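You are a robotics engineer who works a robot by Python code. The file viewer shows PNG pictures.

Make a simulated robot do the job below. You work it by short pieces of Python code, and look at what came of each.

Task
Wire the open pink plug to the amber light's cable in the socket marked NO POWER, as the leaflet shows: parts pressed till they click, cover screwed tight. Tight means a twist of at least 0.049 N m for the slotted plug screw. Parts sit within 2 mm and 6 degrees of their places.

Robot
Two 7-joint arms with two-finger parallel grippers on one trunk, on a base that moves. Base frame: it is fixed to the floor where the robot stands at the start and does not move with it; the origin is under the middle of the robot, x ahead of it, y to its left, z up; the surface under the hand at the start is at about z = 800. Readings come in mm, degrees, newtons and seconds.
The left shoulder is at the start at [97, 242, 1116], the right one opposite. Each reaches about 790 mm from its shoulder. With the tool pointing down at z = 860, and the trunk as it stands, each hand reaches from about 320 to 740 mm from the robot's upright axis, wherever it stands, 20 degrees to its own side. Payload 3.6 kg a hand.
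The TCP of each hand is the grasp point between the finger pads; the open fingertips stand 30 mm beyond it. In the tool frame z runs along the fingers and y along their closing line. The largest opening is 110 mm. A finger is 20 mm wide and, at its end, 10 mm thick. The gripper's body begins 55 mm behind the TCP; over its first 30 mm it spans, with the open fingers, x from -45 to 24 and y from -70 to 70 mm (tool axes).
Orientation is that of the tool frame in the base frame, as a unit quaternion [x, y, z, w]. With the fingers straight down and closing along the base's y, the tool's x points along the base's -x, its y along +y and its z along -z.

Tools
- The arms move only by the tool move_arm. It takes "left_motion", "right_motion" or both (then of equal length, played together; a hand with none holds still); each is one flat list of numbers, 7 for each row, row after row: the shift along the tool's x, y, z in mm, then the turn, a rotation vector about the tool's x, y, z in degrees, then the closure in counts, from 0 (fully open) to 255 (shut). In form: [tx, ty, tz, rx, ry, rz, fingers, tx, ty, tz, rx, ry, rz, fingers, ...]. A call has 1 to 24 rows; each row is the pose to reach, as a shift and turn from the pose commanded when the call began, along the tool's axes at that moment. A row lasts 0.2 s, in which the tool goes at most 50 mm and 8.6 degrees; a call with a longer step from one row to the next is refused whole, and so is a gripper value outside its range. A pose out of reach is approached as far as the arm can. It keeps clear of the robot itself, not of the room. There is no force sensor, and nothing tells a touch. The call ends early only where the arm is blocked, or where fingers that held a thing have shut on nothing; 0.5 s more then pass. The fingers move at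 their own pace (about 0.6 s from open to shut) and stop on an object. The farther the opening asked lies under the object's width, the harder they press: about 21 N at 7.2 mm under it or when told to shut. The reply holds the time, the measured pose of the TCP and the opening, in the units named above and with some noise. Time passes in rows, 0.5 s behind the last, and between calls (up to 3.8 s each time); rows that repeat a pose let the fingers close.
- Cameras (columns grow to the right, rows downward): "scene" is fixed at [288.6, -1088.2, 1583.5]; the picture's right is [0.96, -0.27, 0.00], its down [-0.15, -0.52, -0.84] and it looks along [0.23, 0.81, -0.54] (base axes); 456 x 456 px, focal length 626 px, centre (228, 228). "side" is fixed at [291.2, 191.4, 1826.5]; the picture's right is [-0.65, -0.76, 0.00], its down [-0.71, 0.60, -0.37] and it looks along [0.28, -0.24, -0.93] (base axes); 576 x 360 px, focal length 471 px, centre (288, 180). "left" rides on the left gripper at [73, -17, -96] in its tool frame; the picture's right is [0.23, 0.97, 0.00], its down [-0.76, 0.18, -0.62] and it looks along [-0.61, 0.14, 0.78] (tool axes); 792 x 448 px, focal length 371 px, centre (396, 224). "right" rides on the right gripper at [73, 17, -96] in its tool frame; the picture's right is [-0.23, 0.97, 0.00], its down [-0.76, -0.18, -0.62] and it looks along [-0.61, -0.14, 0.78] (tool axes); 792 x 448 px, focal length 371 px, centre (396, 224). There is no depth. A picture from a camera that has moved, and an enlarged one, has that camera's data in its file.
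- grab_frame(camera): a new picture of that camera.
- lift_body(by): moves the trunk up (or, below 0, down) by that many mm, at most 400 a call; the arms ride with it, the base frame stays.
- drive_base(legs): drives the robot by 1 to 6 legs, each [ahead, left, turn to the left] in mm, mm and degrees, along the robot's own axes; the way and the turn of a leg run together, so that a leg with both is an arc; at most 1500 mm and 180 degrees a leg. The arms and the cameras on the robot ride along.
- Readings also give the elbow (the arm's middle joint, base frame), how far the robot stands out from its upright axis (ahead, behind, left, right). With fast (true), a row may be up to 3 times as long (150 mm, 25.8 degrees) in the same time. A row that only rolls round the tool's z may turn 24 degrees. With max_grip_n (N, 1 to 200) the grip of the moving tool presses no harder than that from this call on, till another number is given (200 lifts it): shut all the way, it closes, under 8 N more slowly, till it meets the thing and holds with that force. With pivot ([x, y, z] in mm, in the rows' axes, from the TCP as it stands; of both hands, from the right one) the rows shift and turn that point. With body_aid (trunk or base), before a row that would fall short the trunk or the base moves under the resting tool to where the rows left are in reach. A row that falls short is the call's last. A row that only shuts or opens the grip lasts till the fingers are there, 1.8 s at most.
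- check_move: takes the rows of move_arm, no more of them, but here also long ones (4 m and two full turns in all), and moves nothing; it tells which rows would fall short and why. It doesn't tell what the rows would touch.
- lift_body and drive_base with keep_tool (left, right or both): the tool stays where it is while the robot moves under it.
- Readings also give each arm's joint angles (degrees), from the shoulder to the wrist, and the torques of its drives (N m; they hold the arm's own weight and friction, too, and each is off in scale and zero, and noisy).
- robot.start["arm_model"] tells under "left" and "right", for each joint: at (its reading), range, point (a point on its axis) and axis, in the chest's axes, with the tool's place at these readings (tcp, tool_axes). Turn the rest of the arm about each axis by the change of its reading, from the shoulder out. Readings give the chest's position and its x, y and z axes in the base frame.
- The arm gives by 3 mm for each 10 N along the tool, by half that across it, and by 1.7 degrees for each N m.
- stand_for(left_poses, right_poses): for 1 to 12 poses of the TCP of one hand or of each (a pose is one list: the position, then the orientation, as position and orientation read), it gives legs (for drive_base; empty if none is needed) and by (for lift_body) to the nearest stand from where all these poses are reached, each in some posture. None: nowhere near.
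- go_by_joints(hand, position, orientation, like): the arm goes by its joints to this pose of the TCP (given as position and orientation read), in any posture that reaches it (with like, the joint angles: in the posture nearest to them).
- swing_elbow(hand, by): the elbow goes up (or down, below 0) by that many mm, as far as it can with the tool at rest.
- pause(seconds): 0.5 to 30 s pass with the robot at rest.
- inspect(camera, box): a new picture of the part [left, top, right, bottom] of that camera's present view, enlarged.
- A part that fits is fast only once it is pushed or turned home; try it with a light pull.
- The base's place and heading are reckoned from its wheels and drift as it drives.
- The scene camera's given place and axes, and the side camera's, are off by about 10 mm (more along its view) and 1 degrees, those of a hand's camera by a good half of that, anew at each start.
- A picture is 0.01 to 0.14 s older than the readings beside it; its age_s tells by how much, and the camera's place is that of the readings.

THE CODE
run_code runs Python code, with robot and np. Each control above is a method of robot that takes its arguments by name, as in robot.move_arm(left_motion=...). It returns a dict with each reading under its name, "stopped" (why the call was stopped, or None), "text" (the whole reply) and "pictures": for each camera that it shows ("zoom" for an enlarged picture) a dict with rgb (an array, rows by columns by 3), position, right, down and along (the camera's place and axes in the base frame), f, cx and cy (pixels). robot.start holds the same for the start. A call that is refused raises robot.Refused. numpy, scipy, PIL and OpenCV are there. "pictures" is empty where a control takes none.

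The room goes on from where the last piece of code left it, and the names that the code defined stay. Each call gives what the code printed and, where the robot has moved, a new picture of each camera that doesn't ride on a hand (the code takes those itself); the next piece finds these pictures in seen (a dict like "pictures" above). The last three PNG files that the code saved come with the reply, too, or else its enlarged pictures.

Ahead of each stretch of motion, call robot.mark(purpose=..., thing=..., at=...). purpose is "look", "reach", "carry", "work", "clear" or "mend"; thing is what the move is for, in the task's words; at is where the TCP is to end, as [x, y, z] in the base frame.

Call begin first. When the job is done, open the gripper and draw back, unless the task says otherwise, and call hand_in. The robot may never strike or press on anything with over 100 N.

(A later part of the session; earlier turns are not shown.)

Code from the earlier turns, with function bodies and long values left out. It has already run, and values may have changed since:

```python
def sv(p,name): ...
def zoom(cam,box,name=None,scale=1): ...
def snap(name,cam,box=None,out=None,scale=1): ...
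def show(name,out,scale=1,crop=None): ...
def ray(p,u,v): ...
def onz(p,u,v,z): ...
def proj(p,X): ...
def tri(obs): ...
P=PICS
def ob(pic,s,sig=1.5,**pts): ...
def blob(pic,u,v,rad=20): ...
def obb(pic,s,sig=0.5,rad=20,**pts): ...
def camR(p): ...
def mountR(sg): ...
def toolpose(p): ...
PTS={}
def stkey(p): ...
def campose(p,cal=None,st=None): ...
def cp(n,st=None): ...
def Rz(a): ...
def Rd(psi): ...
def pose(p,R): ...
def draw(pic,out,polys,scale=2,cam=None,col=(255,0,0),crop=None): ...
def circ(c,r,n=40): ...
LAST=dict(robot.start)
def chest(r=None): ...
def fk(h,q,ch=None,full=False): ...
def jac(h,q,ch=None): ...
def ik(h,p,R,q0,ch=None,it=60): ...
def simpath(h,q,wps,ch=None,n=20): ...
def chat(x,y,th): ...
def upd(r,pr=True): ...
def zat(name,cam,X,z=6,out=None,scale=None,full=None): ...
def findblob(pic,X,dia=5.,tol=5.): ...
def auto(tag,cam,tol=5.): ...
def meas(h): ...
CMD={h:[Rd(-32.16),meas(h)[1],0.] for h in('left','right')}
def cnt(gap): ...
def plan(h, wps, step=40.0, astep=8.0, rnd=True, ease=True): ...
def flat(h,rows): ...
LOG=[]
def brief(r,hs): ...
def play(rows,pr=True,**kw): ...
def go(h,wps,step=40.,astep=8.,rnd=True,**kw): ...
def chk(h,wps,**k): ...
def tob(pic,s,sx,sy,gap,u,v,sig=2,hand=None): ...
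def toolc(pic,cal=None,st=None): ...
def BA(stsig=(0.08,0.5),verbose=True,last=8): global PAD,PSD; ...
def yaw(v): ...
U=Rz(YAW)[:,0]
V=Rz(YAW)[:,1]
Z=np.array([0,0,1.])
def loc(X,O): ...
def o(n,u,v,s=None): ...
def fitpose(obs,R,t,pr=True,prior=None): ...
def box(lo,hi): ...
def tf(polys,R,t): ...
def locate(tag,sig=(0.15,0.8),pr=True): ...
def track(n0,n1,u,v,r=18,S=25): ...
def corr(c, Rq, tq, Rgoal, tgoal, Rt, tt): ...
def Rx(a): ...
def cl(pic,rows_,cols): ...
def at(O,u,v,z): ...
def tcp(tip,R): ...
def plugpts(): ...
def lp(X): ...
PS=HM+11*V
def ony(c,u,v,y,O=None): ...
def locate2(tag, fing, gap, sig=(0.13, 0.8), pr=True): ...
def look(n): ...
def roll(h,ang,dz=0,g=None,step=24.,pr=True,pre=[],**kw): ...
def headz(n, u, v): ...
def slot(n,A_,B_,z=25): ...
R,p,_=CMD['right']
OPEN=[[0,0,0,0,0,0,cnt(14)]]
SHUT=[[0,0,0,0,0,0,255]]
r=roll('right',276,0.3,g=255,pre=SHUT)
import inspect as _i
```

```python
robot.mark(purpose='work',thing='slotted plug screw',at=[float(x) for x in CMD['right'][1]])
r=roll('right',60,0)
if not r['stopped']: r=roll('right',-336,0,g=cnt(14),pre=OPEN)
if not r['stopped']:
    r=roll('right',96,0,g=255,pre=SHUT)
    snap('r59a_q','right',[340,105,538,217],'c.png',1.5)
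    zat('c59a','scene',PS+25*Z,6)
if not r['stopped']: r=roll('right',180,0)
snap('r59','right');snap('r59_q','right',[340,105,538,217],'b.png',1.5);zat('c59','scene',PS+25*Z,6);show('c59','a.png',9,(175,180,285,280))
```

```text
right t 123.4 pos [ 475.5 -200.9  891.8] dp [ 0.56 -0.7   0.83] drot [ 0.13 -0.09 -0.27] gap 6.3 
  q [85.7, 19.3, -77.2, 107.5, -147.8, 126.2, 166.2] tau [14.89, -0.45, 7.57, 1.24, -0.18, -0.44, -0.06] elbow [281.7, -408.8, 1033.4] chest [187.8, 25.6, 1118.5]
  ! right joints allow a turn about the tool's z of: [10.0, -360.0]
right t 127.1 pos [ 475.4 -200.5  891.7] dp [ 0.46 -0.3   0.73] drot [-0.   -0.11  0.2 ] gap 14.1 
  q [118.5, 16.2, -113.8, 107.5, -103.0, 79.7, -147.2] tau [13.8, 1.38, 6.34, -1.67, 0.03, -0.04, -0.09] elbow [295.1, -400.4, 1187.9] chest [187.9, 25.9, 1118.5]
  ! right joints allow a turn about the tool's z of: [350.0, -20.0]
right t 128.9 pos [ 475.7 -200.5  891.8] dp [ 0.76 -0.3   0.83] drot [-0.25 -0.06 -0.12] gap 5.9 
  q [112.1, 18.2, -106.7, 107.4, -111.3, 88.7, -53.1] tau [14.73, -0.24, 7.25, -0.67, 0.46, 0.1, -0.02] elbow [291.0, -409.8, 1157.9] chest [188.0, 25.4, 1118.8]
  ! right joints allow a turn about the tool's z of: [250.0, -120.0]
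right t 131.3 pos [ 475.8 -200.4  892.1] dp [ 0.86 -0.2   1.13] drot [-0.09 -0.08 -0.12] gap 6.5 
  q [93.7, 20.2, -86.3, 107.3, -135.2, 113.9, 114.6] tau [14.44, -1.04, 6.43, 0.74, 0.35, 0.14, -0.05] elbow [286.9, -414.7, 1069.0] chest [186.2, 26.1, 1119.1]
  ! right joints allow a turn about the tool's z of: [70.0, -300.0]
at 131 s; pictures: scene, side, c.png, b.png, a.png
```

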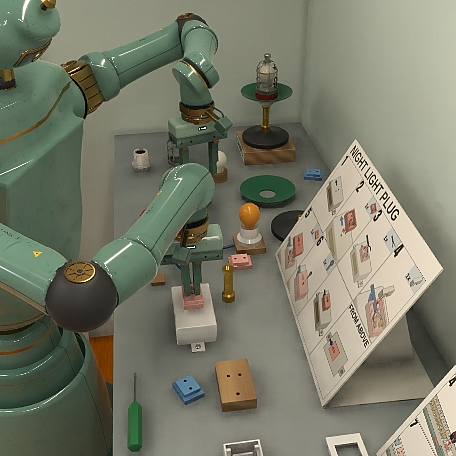

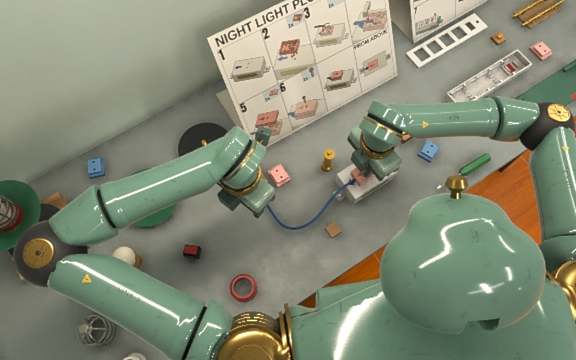

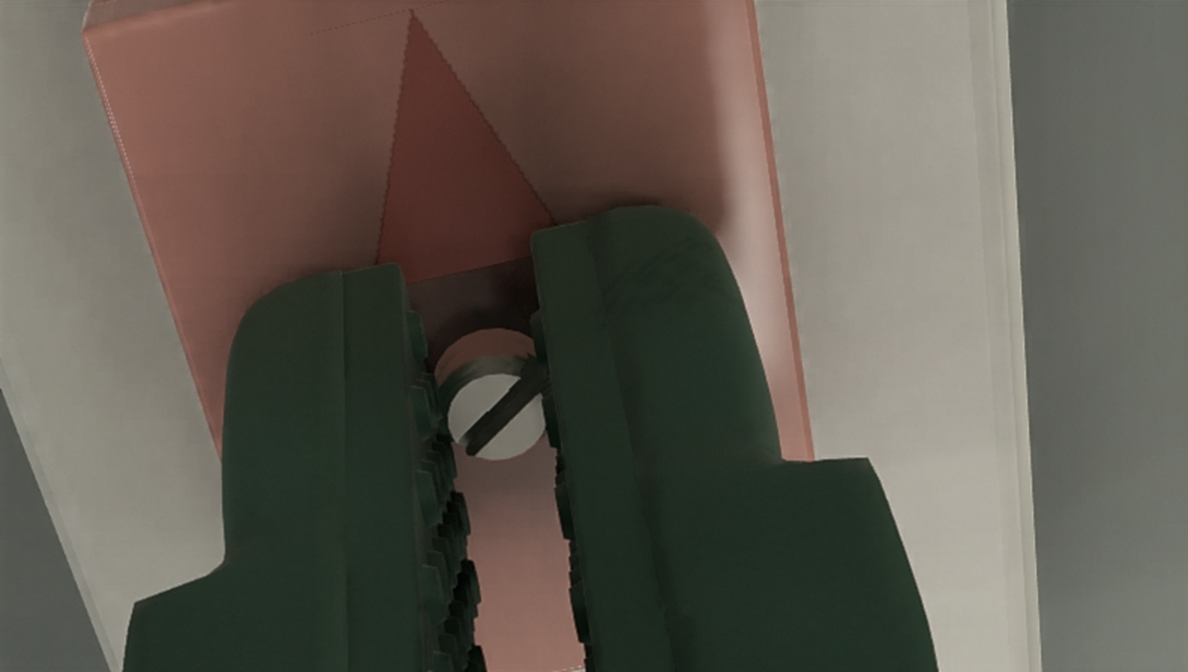

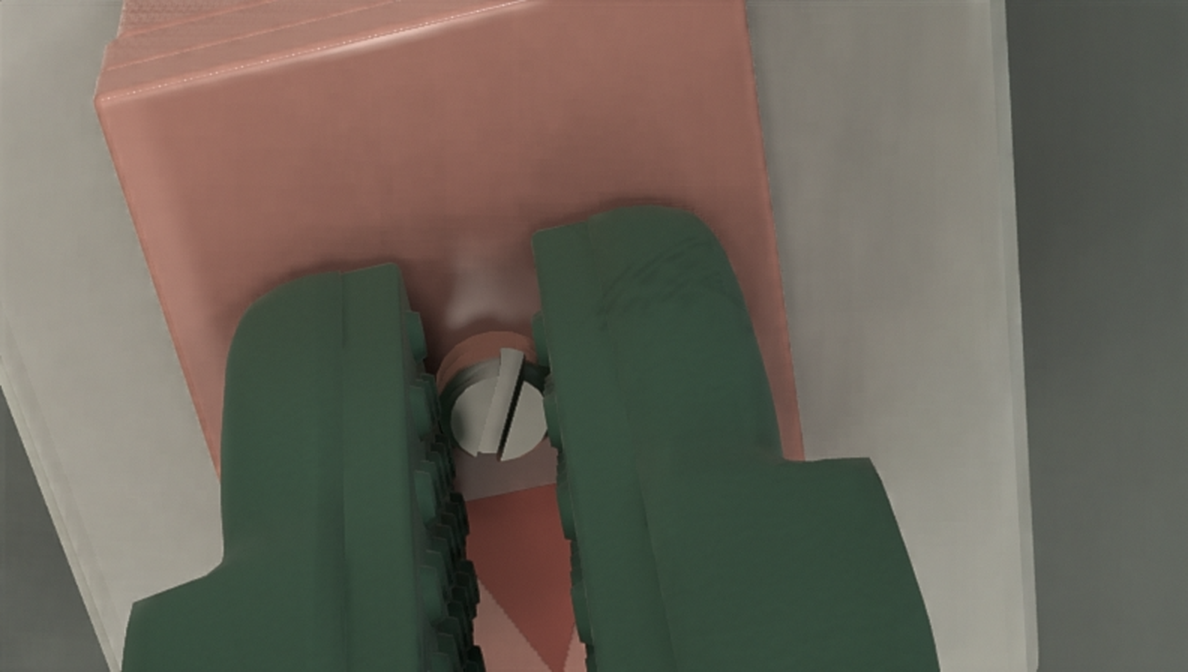

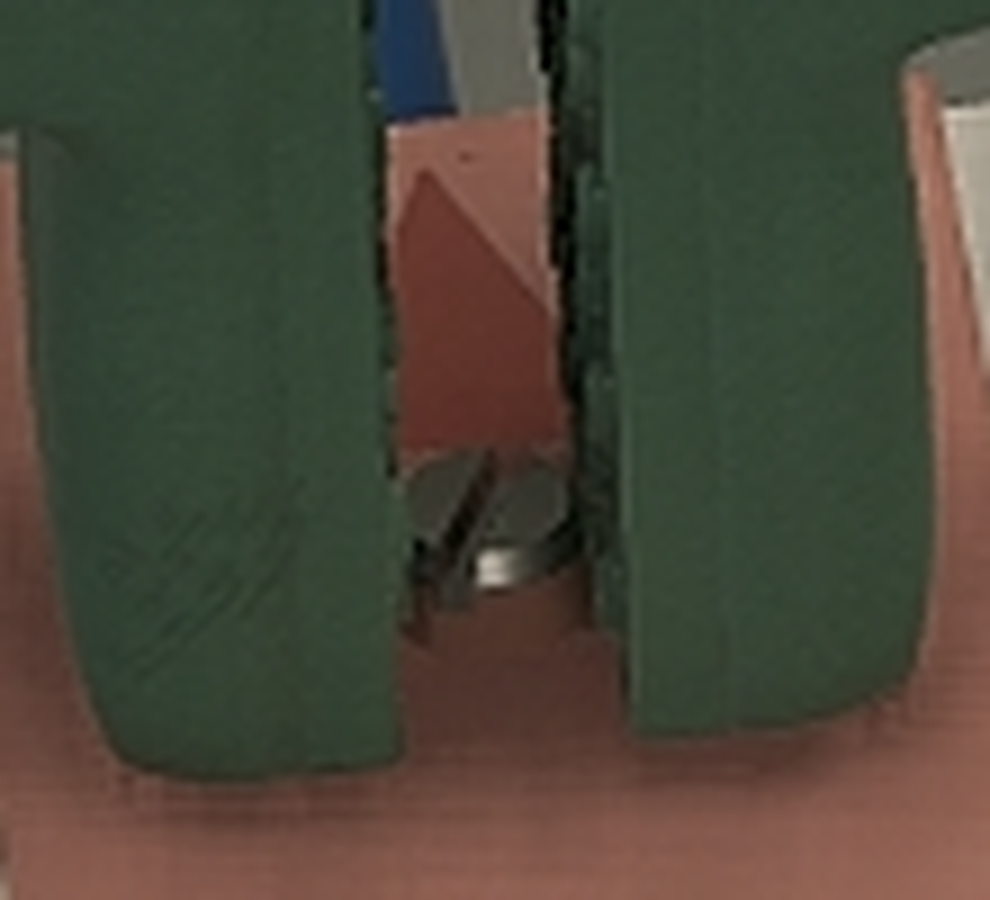

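```python
for i in range(3):
    r=robot.grab_frame(camera='right')
    print([k for k in r.keys()]); print(r['text'][:600])
r=robot.check_move(right_motion=[0,0,0,0,0,10,255]); print(r.keys()); print(r['text'])
```

```text
['stopped', 'text', 'taken', 'pictures']
taken
['stopped', 'text', 'taken', 'pictures']
taken
['stopped', 'text', 'taken', 'pictures']
taken
dict_keys(['stopped', 'text', 'every row is in reach', 'pictures'])
every row is in reach
at 131 s; pictures: scene, side
```

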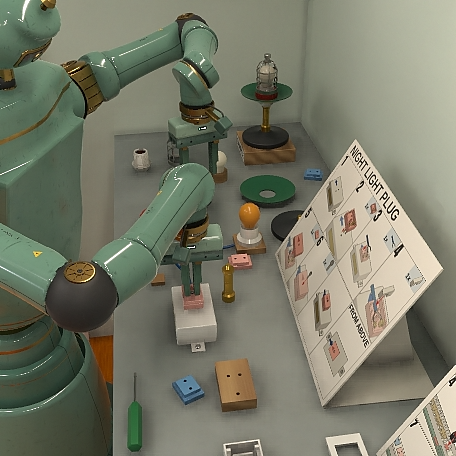

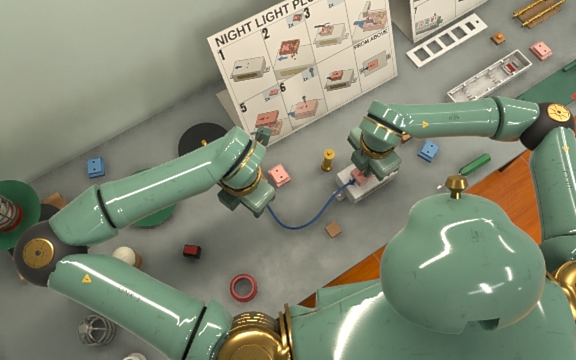

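```python
snap('lf6','side',[270,55,350,135],'a.png',2)
snap('lf_all','side',[200,0,410,150],'b.png',1.5)
for L,C in LOG[-32:]:
    print(L['clock'],L['right_finger_gap'],L['right_joint angles'][6],L['right_joint torques'],'| left',L['left_joint torques'])
```

```text
76.1 50.5 -128.6 [11.64, -1.64, 6.01, -1.21, 0.08, 0.02, -0.02] | left [10.64, -1.4, 1.07, 1.51, -0.08, -0.47, -0.05]
77.1 50.5 -128.6 [11.44, -1.37, 6.12, -1.41, 0.09, -0.03, -0.03] | left [21.57, 0.63, 6.56, 1.07, -0.06, -0.12, -0.06]
78.3 50.5 -128.6 [11.19, -1.85, 5.95, -1.38, 0.03, -0.03, -0.03] | left [19.15, -0.15, 5.57, 0.62, -0.38, -0.32, -0.09]
79.0 50.5 -128.6 [11.12, -1.94, 6.23, -1.43, 0.05, -0.04, -0.03] | left [15.08, 0.02, 4.1, 0.99, -0.27, -0.32, 0.0]
79.7 50.5 -128.6 [11.98, -1.19, 6.19, -1.21, 0.11, 0.02, -0.05] | left [21.12, -0.12, 6.62, 0.93, 0.0, -0.09, -0.11]
81.0 50.5 -128.6 [11.61, -1.68, 6.1, -1.23, 0.11, 0.01, -0.08] | left [19.22, 0.98, 5.59, 0.91, -0.28, -0.28, -0.01]
81.6 50.5 -128.6 [11.1, -1.91, 5.97, -1.44, 0.06, -0.07, -0.05] | left [9.81, -0.36, -0.32, 0.78, -0.17, -0.19, -0.09]
82.4 50.5 -128.6 [11.69, -1.19, 6.05, -1.28, 0.08, 0.0, -0.05] | left [21.2, -0.09, 6.47, 0.96, -0.01, -0.04, -0.09]
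83.0 50.5 -128.6 [11.14, -1.45, 5.99, -1.3, 0.06, 0.0, -0.07] | left [16.43, -0.47, 5.0, 1.67, 0.07, -0.3, -0.06]
83.7 50.5 -128.6 [11.87, -1.47, 6.15, -1.16, 0.06, 0.04, -0.05] | left [21.63, -0.13, 6.74, 1.0, 0.01, -0.04, -0.11]
86.4 18.6 -94.3 [16.67, -0.26, 6.54, -0.73, 0.03, 0.01, -0.02] | left [14.72, -2.22, 5.0, -0.45, -0.11, 0.0, -0.02]
87.5 14.4 -93.2 [16.57, 0.6, 6.68, -0.42, 0.0, -0.01, -0.01] | left [13.76, -1.94, 5.24, 0.04, -0.08, -0.09, -0.09]
88.9 6.5 -93.6 [15.55, -0.01, 6.06, -0.66, 0.07, -0.01, -0.08] | left [13.99, -1.77, 4.99, 0.1, -0.06, -0.06, -0.07]
89.8 6.5 -93.7 [16.81, 0.29, 6.81, -0.76, 0.13, 0.11, -0.06] | left [13.66, -1.71, 5.27, 0.09, -0.07, -0.08, -0.07]
93.4 6.5 -58.0 [14.21, 0.9, 6.76, -0.8, 0.05, -0.07, -0.07] | left [13.29, -1.55, 5.28, 0.03, -0.06, -0.13, -0.04]
94.3 6.5 -57.4 [14.53, 0.74, 6.73, -0.23, -0.02, -0.06, 0.0] | left [14.05, -1.89, 5.13, -0.18, -0.09, -0.09, -0.04]
96.1 6.5 -57.1 [14.18, -0.04, 6.65, -0.75, 0.03, -0.03, -0.09] | left [13.83, -1.88, 5.16, 0.02, -0.06, -0.09, -0.06]
96.6 6.5 -57.0 [13.98, 0.95, 6.94, 0.0, 0.15, 0.13, 0.02] | left [14.04, -1.83, 5.16, -0.16, -0.08, -0.1, -0.07]
98.7 6.6 108.1 [13.73, -0.98, 5.81, 1.36, 0.23, 0.23, -0.04] | left [13.69, -2.16, 5.17, 0.03, -0.07, -0.13, -0.08]
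99.6 6.5 162.9 [12.84, -0.83, 5.95, 1.52, 0.53, 0.35, -0.11] | left [13.71, -1.6, 5.06, -0.16, -0.09, -0.11, -0.06]
103.3 14.4 -142.0 [14.02, 0.84, 6.58, -1.08, 0.02, -0.04, -0.09] | left [13.78, -1.82, 5.26, 0.03, -0.06, -0.07, -0.05]
104.0 6.7 -141.8 [14.43, 1.13, 6.44, -1.06, 0.21, 0.06, -0.02] | left [14.05, -1.89, 5.33, -0.09, -0.09, -0.07, -0.06]
106.8 6.6 113.1 [14.24, 0.44, 6.91, 0.88, -0.11, -0.1, -0.01] | left [13.98, -2.38, 5.27, 0.01, -0.07, -0.08, -0.05]
107.9 6.6 164.6 [12.91, -0.43, 5.87, 0.77, -0.24, -0.21, 0.01] | left [13.16, -2.65, 4.84, -0.21, -0.1, -0.17, -0.08]
111.6 14.3 -147.4 [14.67, 0.79, 6.34, -0.86, 0.01, 0.06, -0.03] | left [13.95, -1.76, 5.35, 0.06, -0.07, -0.11, -0.07]
115.5 6.3 166.1 [14.32, -0.21, 7.03, 1.76, 0.37, 0.23, -0.1] | left [13.3, -2.08, 4.95, -0.02, -0.05, -0.1, -0.06]
119.0 14.4 -147.4 [14.3, 0.35, 6.34, -1.3, 0.14, 0.08, -0.05] | left [13.87, -1.69, 5.18, -0.17, -0.06, -0.07, -0.06]
122.2 6.3 114.4 [15.16, -1.61, 7.39, 0.62, 0.4, -0.02, -0.04] | left [13.19, -2.27, 5.11, -0.06, -0.13, -0.09, -0.04]
123.4 6.3 166.2 [14.89, -0.45, 7.57, 1.24, -0.18, -0.44, -0.06] | left [13.64, -1.66, 5.03, 0.08, -0.04, -0.14, -0.06]
127.1 14.1 -147.2 [13.8, 1.38, 6.34, -1.67, 0.03, -0.04, -0.09] | left [13.73, -1.67, 5.34, 0.18, -0.03, -0.1, -0.09]
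128.9 5.9 -53.1 [14.73, -0.24, 7.25, -0.67, 0.46, 0.1, -0.02] | left [14.63, -1.94, 5.08, -0.06, -0.03, -0.06, -0.04]
131.3 6.5 114.6 [14.44, -1.04, 6.43, 0.74, 0.35, 0.14, -0.05] | left [13.37, -2.14, 5.15, -0.04, -0.08, -0.05, -0.06]
at 131 s; pictures: a.png, b.png
```

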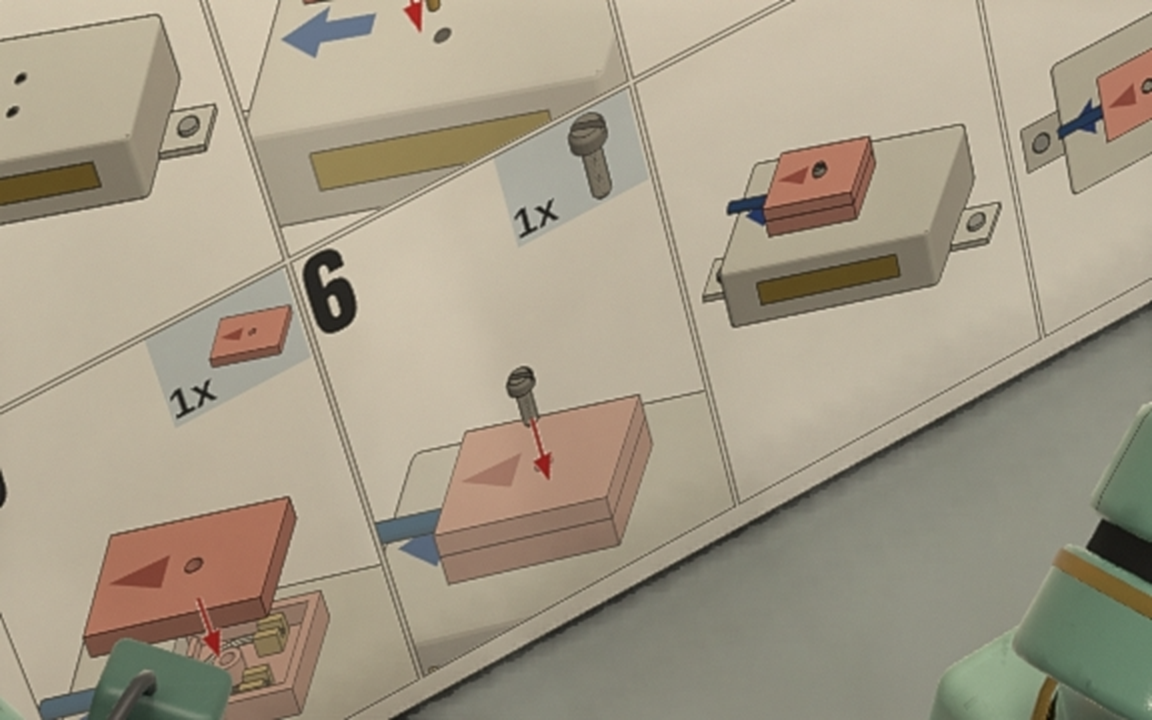

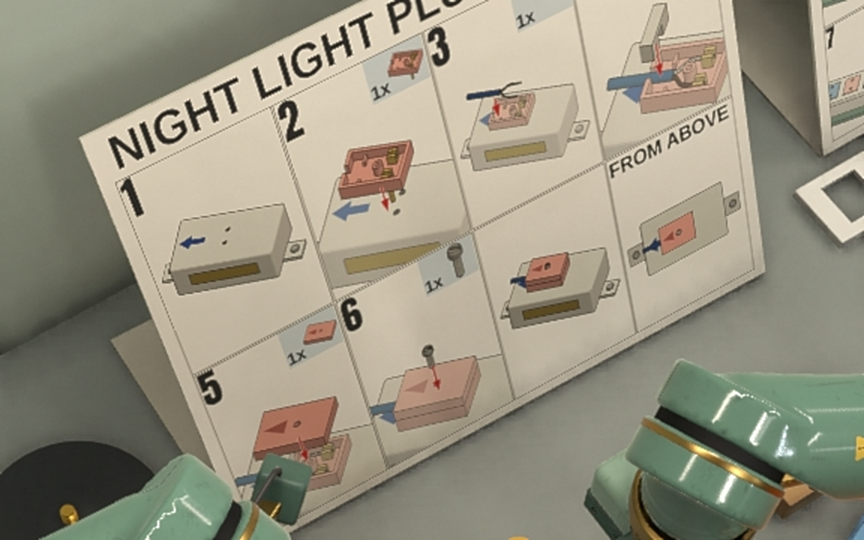

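```python
def rolls(h,angs,dzs=None,g=255,**kw):
    R,p,g0=CMD[h];dzs=dzs or [0]*len(angs);out=[]
    for a,d in zip(angs,dzs): out+=[0,0,d,0,0,a,g]
    r=robot.move_arm(**{h+'_motion':[float(x) for x in out]},**kw);upd(r,False)
    CMD[h]=[R@Rz(angs[-1]),p+R@[0,0,dzs[-1]],g];LOG.append((dict(LAST),{k:list(CMD[k]) for k in CMD}))
    brief(r,[h]);return r
print('slot before',slot('r59_q',(512+8,372),(492+8,457)) if False else '')
r=rolls('right',[4,10,17,24,30,34,37,39,40.5,41.5,42],max_grip_n=200)
look(60)
```

```text
slot before 
right t 133.6 pos [ 475.9 -199.7  892.8] dp [0.96 0.5  1.83] drot [-0.11 -0.04  0.18] gap 6.5 
  q [88.5, 19.8, -80.5, 107.6, -143.2, 121.7, 151.3] tau [14.01, -0.73, 6.8, 1.29, 0.34, 0.41, -0.02] elbow [282.8, -413.5, 1049.2] chest [186.4, 26.2, 1119.0]
  ! right joints allow a turn about the tool's z of: [30.0, -340.0]
at 134 s; pictures: scene, side, b.png, a.png, c.png
```

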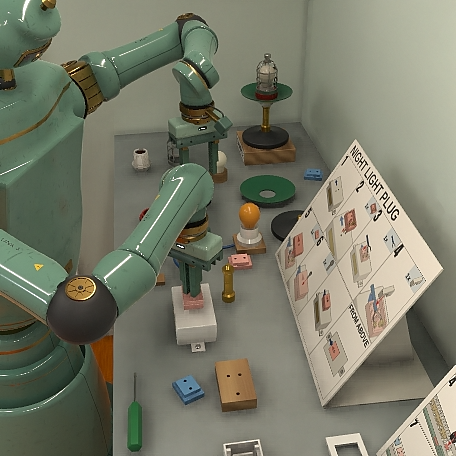

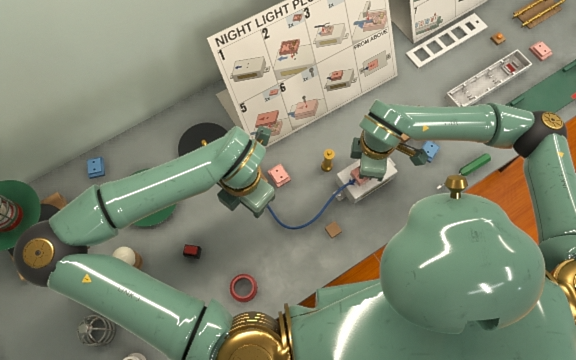

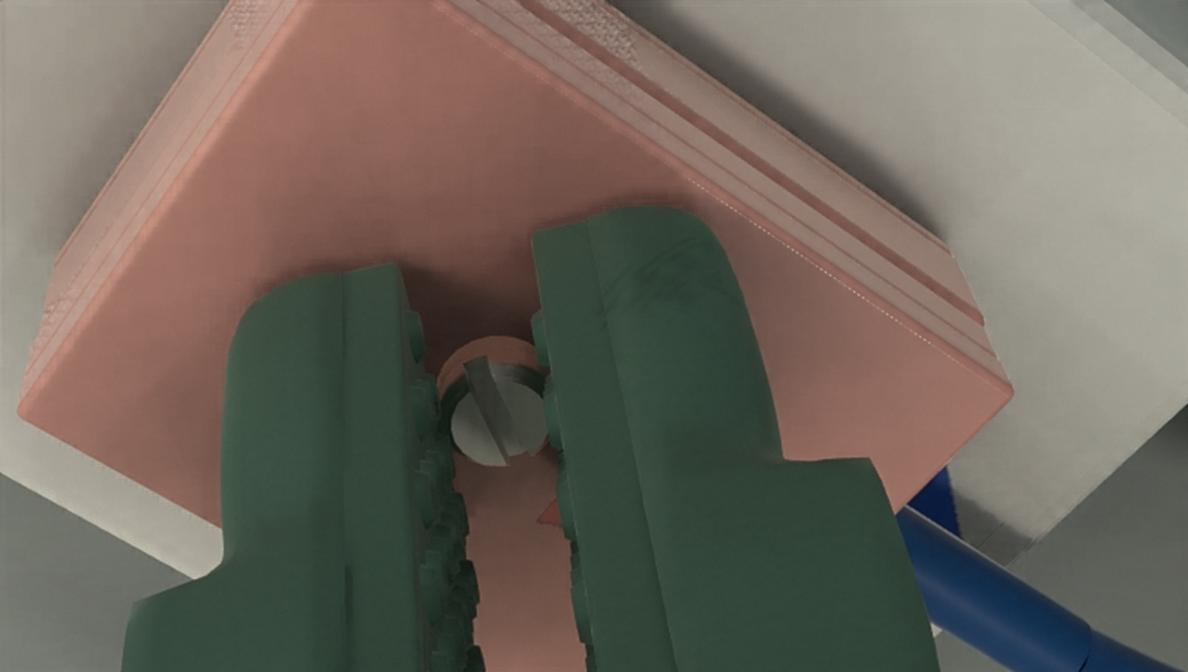

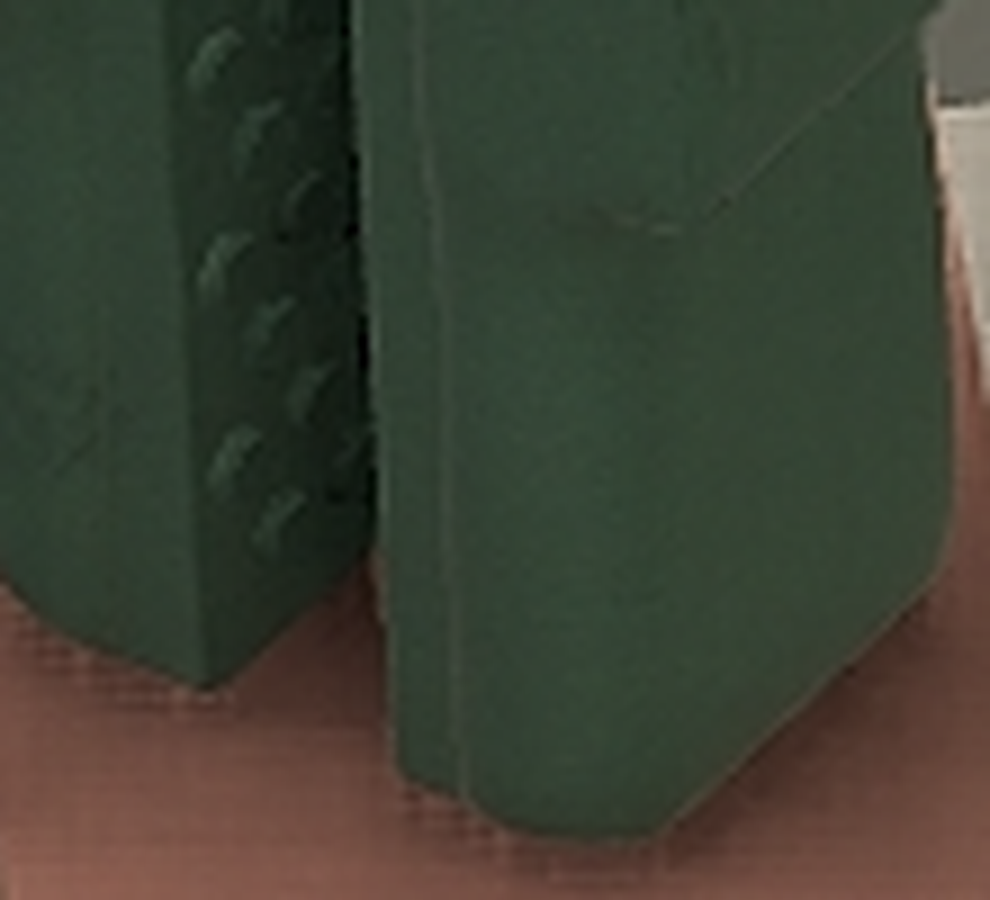

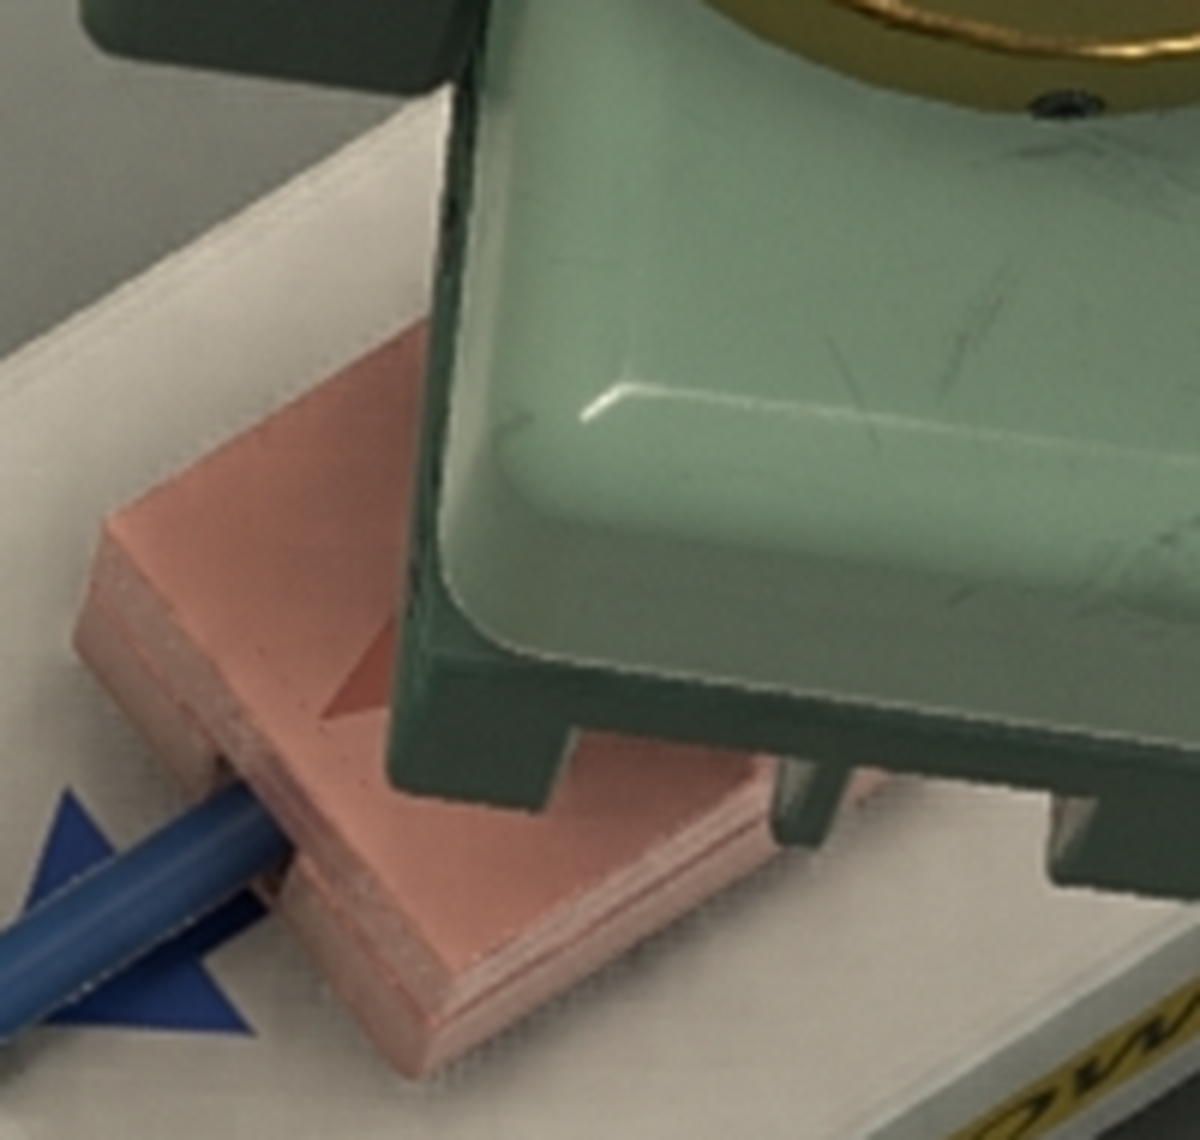

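```python
from PIL import Image
def crop(name,box,s):
    im=Image.fromarray(P[name]['rgb']) if 'P' in globals() else None
    return im.crop(box).resize((int((box[2]-box[0])*s),int((box[3]-box[1])*s)),Image.BICUBIC)
```

```text
at 134 s; pictures: none, as the robot has not moved
```

```python
import cv2
def top(name,C,half=8,px=400):
    c=cp(name);g=(np.arange(px)-px/2+.5)*2*half/px
    uu,vv=np.meshgrid(g,-g);X=C+uu[...,None]*U+vv[...,None]*V-c['position']
    z=X@c['along'];mx=(c['cx']+c['f']*(X@c['right'])/z-.5).astype(np.float32);my=(c['cy']+c['f']*(X@c['down'])/z-.5).astype(np.float32)
    return cv2.remap(np.asarray(c['rgb']).astype(np.uint8),mx,my,cv2.INTER_CUBIC)
C=at(PS,0.1,-1.78,23.1)
Image.fromarray(np.hstack([top(n,C,6,400) for n in('r58_q','r59a_q','r59_q','r60_q')])).save('a.png')
```

```text
at 134 s; pictures: a.png
```

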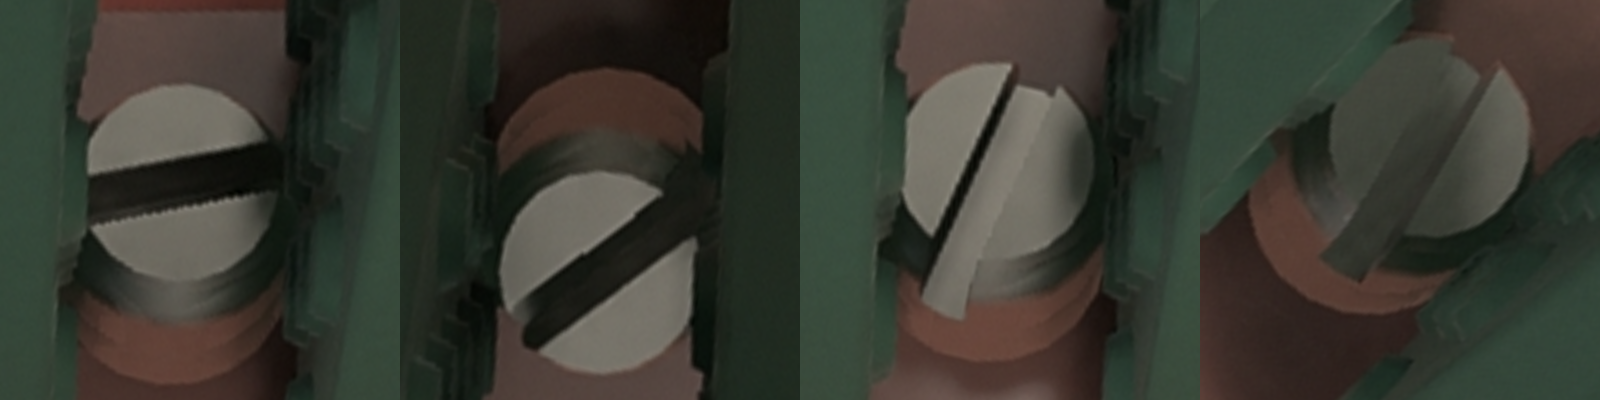

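```python
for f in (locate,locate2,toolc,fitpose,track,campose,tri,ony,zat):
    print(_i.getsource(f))
print({k:np.round(loc(np.array(v),PS),2) for k,v in PTS.items()} if isinstance(PTS,dict) else PTS)
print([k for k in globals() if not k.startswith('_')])
```

```text
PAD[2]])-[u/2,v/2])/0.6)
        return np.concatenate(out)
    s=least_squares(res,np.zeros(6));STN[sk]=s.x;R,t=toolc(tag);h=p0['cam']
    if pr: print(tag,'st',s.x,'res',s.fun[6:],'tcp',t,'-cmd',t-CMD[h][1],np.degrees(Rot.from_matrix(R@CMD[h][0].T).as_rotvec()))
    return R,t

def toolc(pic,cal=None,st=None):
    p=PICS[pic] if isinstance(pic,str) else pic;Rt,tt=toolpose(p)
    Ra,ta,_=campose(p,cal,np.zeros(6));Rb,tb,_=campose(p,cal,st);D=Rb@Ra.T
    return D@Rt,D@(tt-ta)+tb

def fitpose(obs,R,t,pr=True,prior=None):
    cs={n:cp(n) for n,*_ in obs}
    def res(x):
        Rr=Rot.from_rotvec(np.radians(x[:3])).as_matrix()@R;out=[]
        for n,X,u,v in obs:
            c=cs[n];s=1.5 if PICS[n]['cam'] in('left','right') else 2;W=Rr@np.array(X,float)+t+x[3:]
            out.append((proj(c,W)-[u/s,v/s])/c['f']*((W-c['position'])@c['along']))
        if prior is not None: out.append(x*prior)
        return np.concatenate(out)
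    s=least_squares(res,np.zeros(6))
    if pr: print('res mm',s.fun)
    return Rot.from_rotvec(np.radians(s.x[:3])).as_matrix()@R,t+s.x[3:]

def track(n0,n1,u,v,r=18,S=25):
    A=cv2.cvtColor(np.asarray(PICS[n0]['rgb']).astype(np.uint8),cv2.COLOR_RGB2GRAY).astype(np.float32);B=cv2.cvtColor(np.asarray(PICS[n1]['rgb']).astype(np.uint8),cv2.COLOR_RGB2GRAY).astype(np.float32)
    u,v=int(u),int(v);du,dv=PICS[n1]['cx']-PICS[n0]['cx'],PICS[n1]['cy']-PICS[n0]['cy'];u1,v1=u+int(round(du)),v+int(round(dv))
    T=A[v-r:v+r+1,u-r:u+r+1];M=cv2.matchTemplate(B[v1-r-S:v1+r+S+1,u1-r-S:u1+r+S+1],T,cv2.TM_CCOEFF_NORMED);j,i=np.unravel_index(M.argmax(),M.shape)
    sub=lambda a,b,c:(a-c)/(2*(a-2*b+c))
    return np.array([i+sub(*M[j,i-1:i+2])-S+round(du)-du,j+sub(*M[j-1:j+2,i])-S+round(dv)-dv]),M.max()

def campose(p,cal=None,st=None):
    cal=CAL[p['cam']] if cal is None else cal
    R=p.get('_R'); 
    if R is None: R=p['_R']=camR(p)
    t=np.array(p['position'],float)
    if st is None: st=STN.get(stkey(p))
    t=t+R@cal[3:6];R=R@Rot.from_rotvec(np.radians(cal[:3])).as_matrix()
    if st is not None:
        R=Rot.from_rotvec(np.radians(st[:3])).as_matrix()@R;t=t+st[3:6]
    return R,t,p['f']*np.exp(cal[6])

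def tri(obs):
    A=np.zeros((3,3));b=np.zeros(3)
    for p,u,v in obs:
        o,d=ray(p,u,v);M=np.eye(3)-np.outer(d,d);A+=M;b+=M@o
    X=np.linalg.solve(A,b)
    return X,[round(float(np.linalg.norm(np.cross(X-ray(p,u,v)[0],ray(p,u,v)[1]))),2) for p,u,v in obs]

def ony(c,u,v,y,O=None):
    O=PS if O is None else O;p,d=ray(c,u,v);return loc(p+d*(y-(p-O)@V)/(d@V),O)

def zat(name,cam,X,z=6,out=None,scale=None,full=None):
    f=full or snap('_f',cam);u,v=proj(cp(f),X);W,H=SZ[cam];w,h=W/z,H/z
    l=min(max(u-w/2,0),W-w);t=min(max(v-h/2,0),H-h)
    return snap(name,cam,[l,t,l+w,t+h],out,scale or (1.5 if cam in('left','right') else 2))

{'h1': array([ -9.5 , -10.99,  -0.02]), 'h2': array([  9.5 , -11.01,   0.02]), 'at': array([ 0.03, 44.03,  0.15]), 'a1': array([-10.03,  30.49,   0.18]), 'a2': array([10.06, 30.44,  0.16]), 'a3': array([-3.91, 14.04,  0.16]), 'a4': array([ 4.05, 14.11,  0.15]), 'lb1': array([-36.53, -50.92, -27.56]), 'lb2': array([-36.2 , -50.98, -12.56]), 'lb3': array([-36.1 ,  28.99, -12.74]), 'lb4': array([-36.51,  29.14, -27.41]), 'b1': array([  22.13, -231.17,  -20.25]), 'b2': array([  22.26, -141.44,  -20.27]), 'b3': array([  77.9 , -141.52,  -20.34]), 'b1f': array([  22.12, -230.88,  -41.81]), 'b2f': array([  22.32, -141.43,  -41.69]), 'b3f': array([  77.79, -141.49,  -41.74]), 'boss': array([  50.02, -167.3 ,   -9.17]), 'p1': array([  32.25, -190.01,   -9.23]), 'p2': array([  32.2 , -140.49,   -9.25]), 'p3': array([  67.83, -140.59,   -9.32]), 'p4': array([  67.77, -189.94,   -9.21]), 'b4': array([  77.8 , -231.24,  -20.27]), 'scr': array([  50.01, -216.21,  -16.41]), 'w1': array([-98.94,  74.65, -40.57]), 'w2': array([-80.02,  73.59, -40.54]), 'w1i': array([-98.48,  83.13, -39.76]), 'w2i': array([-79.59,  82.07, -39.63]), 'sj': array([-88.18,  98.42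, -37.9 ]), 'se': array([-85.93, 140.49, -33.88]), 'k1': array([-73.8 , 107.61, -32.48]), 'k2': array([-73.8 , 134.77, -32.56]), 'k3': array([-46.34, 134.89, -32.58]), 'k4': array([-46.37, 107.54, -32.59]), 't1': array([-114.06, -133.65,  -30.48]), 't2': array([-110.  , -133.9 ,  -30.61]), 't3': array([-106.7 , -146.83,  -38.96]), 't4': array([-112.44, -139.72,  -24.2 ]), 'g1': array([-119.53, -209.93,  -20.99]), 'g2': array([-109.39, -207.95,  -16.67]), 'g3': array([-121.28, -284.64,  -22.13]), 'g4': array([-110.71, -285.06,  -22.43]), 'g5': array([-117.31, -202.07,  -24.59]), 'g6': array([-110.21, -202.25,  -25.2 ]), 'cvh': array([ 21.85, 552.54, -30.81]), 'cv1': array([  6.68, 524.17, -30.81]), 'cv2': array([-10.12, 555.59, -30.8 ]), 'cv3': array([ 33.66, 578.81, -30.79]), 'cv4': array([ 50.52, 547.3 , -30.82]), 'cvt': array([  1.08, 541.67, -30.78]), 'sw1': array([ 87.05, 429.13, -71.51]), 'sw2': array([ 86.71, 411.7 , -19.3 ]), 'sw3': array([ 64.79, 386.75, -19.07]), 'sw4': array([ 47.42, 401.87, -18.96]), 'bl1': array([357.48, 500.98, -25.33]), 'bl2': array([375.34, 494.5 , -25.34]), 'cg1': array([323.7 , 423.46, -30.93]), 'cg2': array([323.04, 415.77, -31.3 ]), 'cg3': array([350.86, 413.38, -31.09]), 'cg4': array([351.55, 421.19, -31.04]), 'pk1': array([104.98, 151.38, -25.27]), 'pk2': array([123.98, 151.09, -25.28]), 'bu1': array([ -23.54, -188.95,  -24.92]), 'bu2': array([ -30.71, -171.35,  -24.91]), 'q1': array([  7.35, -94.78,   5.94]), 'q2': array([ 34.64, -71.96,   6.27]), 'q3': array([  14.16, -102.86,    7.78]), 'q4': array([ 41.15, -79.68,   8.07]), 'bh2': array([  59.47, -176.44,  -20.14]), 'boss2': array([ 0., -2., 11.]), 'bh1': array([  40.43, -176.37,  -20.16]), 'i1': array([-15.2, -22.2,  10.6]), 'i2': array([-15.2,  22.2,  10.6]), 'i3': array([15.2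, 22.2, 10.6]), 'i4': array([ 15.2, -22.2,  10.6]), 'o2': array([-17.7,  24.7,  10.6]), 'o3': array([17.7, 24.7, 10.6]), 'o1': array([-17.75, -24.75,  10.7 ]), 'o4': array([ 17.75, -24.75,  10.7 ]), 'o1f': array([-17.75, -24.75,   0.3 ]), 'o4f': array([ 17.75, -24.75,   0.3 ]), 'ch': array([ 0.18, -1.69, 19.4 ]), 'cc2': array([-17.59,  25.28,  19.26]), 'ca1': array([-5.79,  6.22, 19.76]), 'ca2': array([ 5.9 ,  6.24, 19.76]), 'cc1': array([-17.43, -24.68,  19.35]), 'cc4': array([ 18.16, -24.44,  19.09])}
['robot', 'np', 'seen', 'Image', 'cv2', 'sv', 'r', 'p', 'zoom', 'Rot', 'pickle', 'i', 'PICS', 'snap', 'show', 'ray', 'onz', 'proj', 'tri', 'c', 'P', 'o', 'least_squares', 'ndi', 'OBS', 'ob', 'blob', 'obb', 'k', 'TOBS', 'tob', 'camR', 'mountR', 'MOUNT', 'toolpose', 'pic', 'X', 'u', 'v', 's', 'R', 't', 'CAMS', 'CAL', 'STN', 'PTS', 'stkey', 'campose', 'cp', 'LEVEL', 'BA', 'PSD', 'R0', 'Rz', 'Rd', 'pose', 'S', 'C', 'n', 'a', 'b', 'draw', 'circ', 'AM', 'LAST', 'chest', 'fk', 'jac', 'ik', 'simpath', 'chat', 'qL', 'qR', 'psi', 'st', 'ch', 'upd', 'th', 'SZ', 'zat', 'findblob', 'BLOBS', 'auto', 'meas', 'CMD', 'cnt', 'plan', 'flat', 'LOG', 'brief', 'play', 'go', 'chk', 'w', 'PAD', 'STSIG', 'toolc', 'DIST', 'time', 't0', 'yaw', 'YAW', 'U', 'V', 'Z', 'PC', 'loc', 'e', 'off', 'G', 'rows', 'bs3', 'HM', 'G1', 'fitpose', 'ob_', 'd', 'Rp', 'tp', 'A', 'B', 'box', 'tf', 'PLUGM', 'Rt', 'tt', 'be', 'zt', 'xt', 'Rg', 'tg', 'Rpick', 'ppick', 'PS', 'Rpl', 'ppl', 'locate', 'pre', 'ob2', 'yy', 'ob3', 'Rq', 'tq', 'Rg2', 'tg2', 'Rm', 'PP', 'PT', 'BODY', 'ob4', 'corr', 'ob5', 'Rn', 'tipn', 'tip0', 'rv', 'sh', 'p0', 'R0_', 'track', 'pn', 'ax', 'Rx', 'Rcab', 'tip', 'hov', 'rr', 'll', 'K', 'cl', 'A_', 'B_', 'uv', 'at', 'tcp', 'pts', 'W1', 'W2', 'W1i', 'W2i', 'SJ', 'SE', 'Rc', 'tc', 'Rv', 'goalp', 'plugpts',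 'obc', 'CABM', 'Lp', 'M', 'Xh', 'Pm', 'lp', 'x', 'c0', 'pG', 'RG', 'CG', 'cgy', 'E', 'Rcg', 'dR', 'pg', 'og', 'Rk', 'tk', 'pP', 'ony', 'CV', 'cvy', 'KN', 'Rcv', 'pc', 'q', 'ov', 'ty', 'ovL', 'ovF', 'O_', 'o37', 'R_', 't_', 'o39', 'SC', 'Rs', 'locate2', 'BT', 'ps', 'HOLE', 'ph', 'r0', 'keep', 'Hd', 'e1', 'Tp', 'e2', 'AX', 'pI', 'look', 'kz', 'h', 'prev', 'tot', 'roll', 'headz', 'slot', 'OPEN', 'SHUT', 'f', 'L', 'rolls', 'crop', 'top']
at 134 s; pictures: none, as the robot has not moved
```

```python
def sc(n,u,v): return (cp('c%s'%n),175+u/9,180+v/9)
for n,pts in ((58,dict(head=((499,430),(477,497)),fa=((534,232),(392,778)),fb=((397,263),(622,752)))),(59,dict(head=((500,418),(487,505)),fa=((534,232),(403,762)),fb=((397,263),(632,738))))):
    for k,(a,b) in pts.items():
        X,e=tri([o('r%d_q'%n,*a),sc(n,*b)]);print(n,k,loc(X,PS),e)
for L,C_ in LOG[:-28]:
    print(L['clock'],'R gap',L['right_finger_gap'],'dz %.1f'%(L['right_position'][2]-C_['right'][1][2]),L['right_joint torques'][0],'| L gap',L['left_finger_gap'],'dz %.1f'%(L['left_position'][2]-C_['left'][1][2]),L['left_joint torques'][0],L['right_position'][2],L['left_position'][2])
```

```text
58 head [-0.35 -2.18 24.44] [0.14, 0.14]
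58 fa [ -4.51 -12.67  21.29] [0.23, 0.23]
58 fb [  3.38 -12.57  21.26] [0.13, 0.13]
59 head [ 0.1  -0.45 22.65] [0.13, 0.13]
59 fa [ -3.99 -11.02  20.58] [0.21, 0.21]
59 fb [  3.98 -10.85  20.42] [0.01, 0.01]
4.9 R gap 55.8 dz 1.2 16.22 | L gap 110.0 dz 0.2 15.71 896.2 1080.0
6.9 R gap 35.3 dz 1.7 16.3 | L gap 110.0 dz 0.2 15.58 854.1 1080.0
8.9 R gap 0.0 dz 12.6 14.4 | L gap 110.0 dz 0.2 15.2 914.2 1080.0
11.0 R gap 52.2 dz 0.5 14.08 | L gap 110.0 dz 0.2 15.42 884.6 1080.0
13.2 R gap 36.0 dz 0.8 13.96 | L gap 110.0 dz 0.1 15.51 863.5 1079.9
14.4 R gap 36.0 dz 2.6 14.05 | L gap 110.0 dz 0.0 15.67 921.3 1079.8
17.8 R gap 36.0 dz 2.3 14.49 | L gap 110.0 dz 0.1 15.81 875.6 1079.9
19.1 R gap 36.0 dz 1.0 13.68 | L gap 110.0 dz 0.1 15.51 861.1 1079.9
19.6 R gap 49.7 dz 0.5 13.84 | L gap 110.0 dz 0.1 15.65 860.6 1079.9
22.8 R gap 49.7 dz 2.5 14.29 | L gap 110.0 dz 0.1 15.34 887.7 1079.9
25.6 R gap 35.3 dz 6.8 10.07 | L gap 110.0 dz 0.6 15.92 873.0 1080.4
26.3 R gap 35.6 dz 19.9 0.29 | L gap 110.0 dz -0.2 16.38 873.4 1079.6
27.0 R gap 35.5 dz 0.7 15.18 | L gap 110.0 dz 0.6 16.08 873.5 1080.4
27.8 R gap 50.5 dz 2.2 14.15 | L gap 110.0 dz 2.5 14.69 873.8 1080.8
32.4 R gap 50.5 dz 1.7 11.87 | L gap 18.0 dz 1.2 16.95 961.7 857.1
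34.6 R gap 50.5 dz 1.8 11.33 | L gap 18.0 dz 1.0 16.13 961.8 832.3
36.4 R gap 50.5 dz 1.8 11.49 | L gap 18.0 dz 0.9 17.61 961.8 832.4
37.1 R gap 50.5 dz 1.7 11.58 | L gap 4.6 dz 1.5 17.48 961.7 833.4
39.7 R gap 50.5 dz -1.1 11.25 | L gap 4.6 dz 0.0 19.88 958.9 884.5
41.1 R gap 50.5 dz -0.9 11.0 | L gap 4.6 dz 3.0 18.74 959.1 876.0
41.7 R gap 50.5 dz 0.4 11.32 | L gap 4.7 dz 5.1 15.95 960.4 875.6
42.4 R gap 50.5 dz 1.0 11.8 | L gap 4.7 dz -0.8 22.82 961.0 876.0
43.0 R gap 50.5 dz 1.0 10.96 | L gap 19.5 dz 1.5 20.49 961.0 876.8
47.5 R gap 50.5 dz 0.9 11.62 | L gap 36.0 dz 1.2 20.36 960.9 869.2
49.4 R gap 50.5 dz 0.9 11.72 | L gap 27.4 dz 2.1 21.2 960.9 834.7
50.5 R gap 50.5 dz 0.9 11.33 | L gap 27.4 dz 0.9 19.92 960.9 869.5
55.1 R gap 50.5 dz 0.8 11.47 | L gap 27.4 dz 2.8 21.34 960.8 895.2
56.4 R gap 50.5 dz 0.9 11.38 | L gap 27.4 dz 0.6 19.35 960.9 881.9
57.4 R gap 50.5 dz 0.8 11.6 | L gap 35.3 dz 1.3 21.2 960.8 893.1
59.2 R gap 50.5 dz 0.7 11.26 | L gap 12.1 dz 8.8 11.4 960.7 887.3
61.2 R gap 50.5 dz 0.3 11.37 | L gap 26.9 dz 1.9 20.07 960.3 883.2
61.6 R gap 50.5 dz -0.1 12.23 | L gap 26.9 dz 0.3 22.59 959.9 883.2
62.3 R gap 50.5 dz 0.2 11.26 | L gap 35.9 dz 2.9 20.99 960.2 884.7
67.0 R gap 50.5 dz 0.5 11.92 | L gap 51.1 dz 2.4 -2.9 960.5 872.1
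68.9 R gap 50.5 dz 0.4 11.36 | L gap 35.6 dz 2.1 -1.94 960.4 834.1
69.9 R gap 50.5 dz 0.5 11.82 | L gap 35.6 dz 1.6 -2.54 960.5 873.6
74.5 R gap 50.5 dz 0.2 11.93 | L gap 35.6 dz 2.3 20.24 960.2 893.3
76.1 R gap 50.5 dz 0.5 11.64 | L gap 35.8 dz 9.8 10.64 960.5 887.3
77.1 R gap 50.5 dz 1.0 11.44 | L gap 35.6 dz 1.6 21.57 961.0 889.2
78.3 R gap 50.5 dz 1.1 11.19 | L gap 35.6 dz 3.0 19.15 961.1 885.4
79.0 R gap 50.5 dz -0.3 11.12 | L gap 35.6 dz 7.4 15.08 959.7 885.1
79.7 R gap 50.5 dz 0.1 11.98 | L gap 35.6 dz 1.9 21.12 960.1 886.3
at 134 s; pictures: none, as the robot has not moved
```

```python
r=rolls('right',[0,0,0],[3,5.5,7])
look(61)
for nm,(u,v) in dict(cornerL=(22,412),cornerR=(1010,392),head=(497,400),finger=(534,232),cable=(1092,630)).items():
    try: print(nm,track('r60_q','r61_q',max(u/1.5,45),min(v/1.5,400),r=18,S=20))
    except Exception as e: print(nm,e)
for nm,(u,v) in dict(f1=(205,680),f2=(560,830),f3=(940,570)).items():
    try: print(nm,track('c60','c61',175+u/9,180+v/9,r=10,S=10))
    except Exception as e: print(nm,e)
```

```text
right t 134.4 pos [ 475.9 -199.6  892.3] dp [0.96 0.6  8.33] drot [-0.14 -0.29  0.08] gap 6.5 
  q [88.4, 19.7, -80.6, 107.5, -143.5, 121.6, 151.4] tau [8.52, -0.34, 2.3, 0.45, 0.36, -0.1, -0.04] elbow [282.8, -413.5, 1049.2] chest [185.8, 25.2, 1120.0]
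  ! right joints allow a turn about the tool's z of: [30.0, -340.0]
cornerL (array([-0.89,  2.96]), np.float32(0.97642416))
cornerR (array([1.18, 0.76]), np.float32(0.97751236))
head (array([-0.02,  2.33]), np.float32(0.9622428))
finger (array([0.19, 0.21]), np.float32(0.9805755))
cable (array([ 1.17, -1.14]), np.float32(0.99608916))
f1 (array([0.03, 0.89]), np.float32(0.95337886))
f2 (array([-1.26,  0.21]), np.float32(0.9587475))
f3 (array([0.15, 0.55]), np.float32(0.980331))
at 134 s; pictures: scene, side, b.png, a.png, c.png
```

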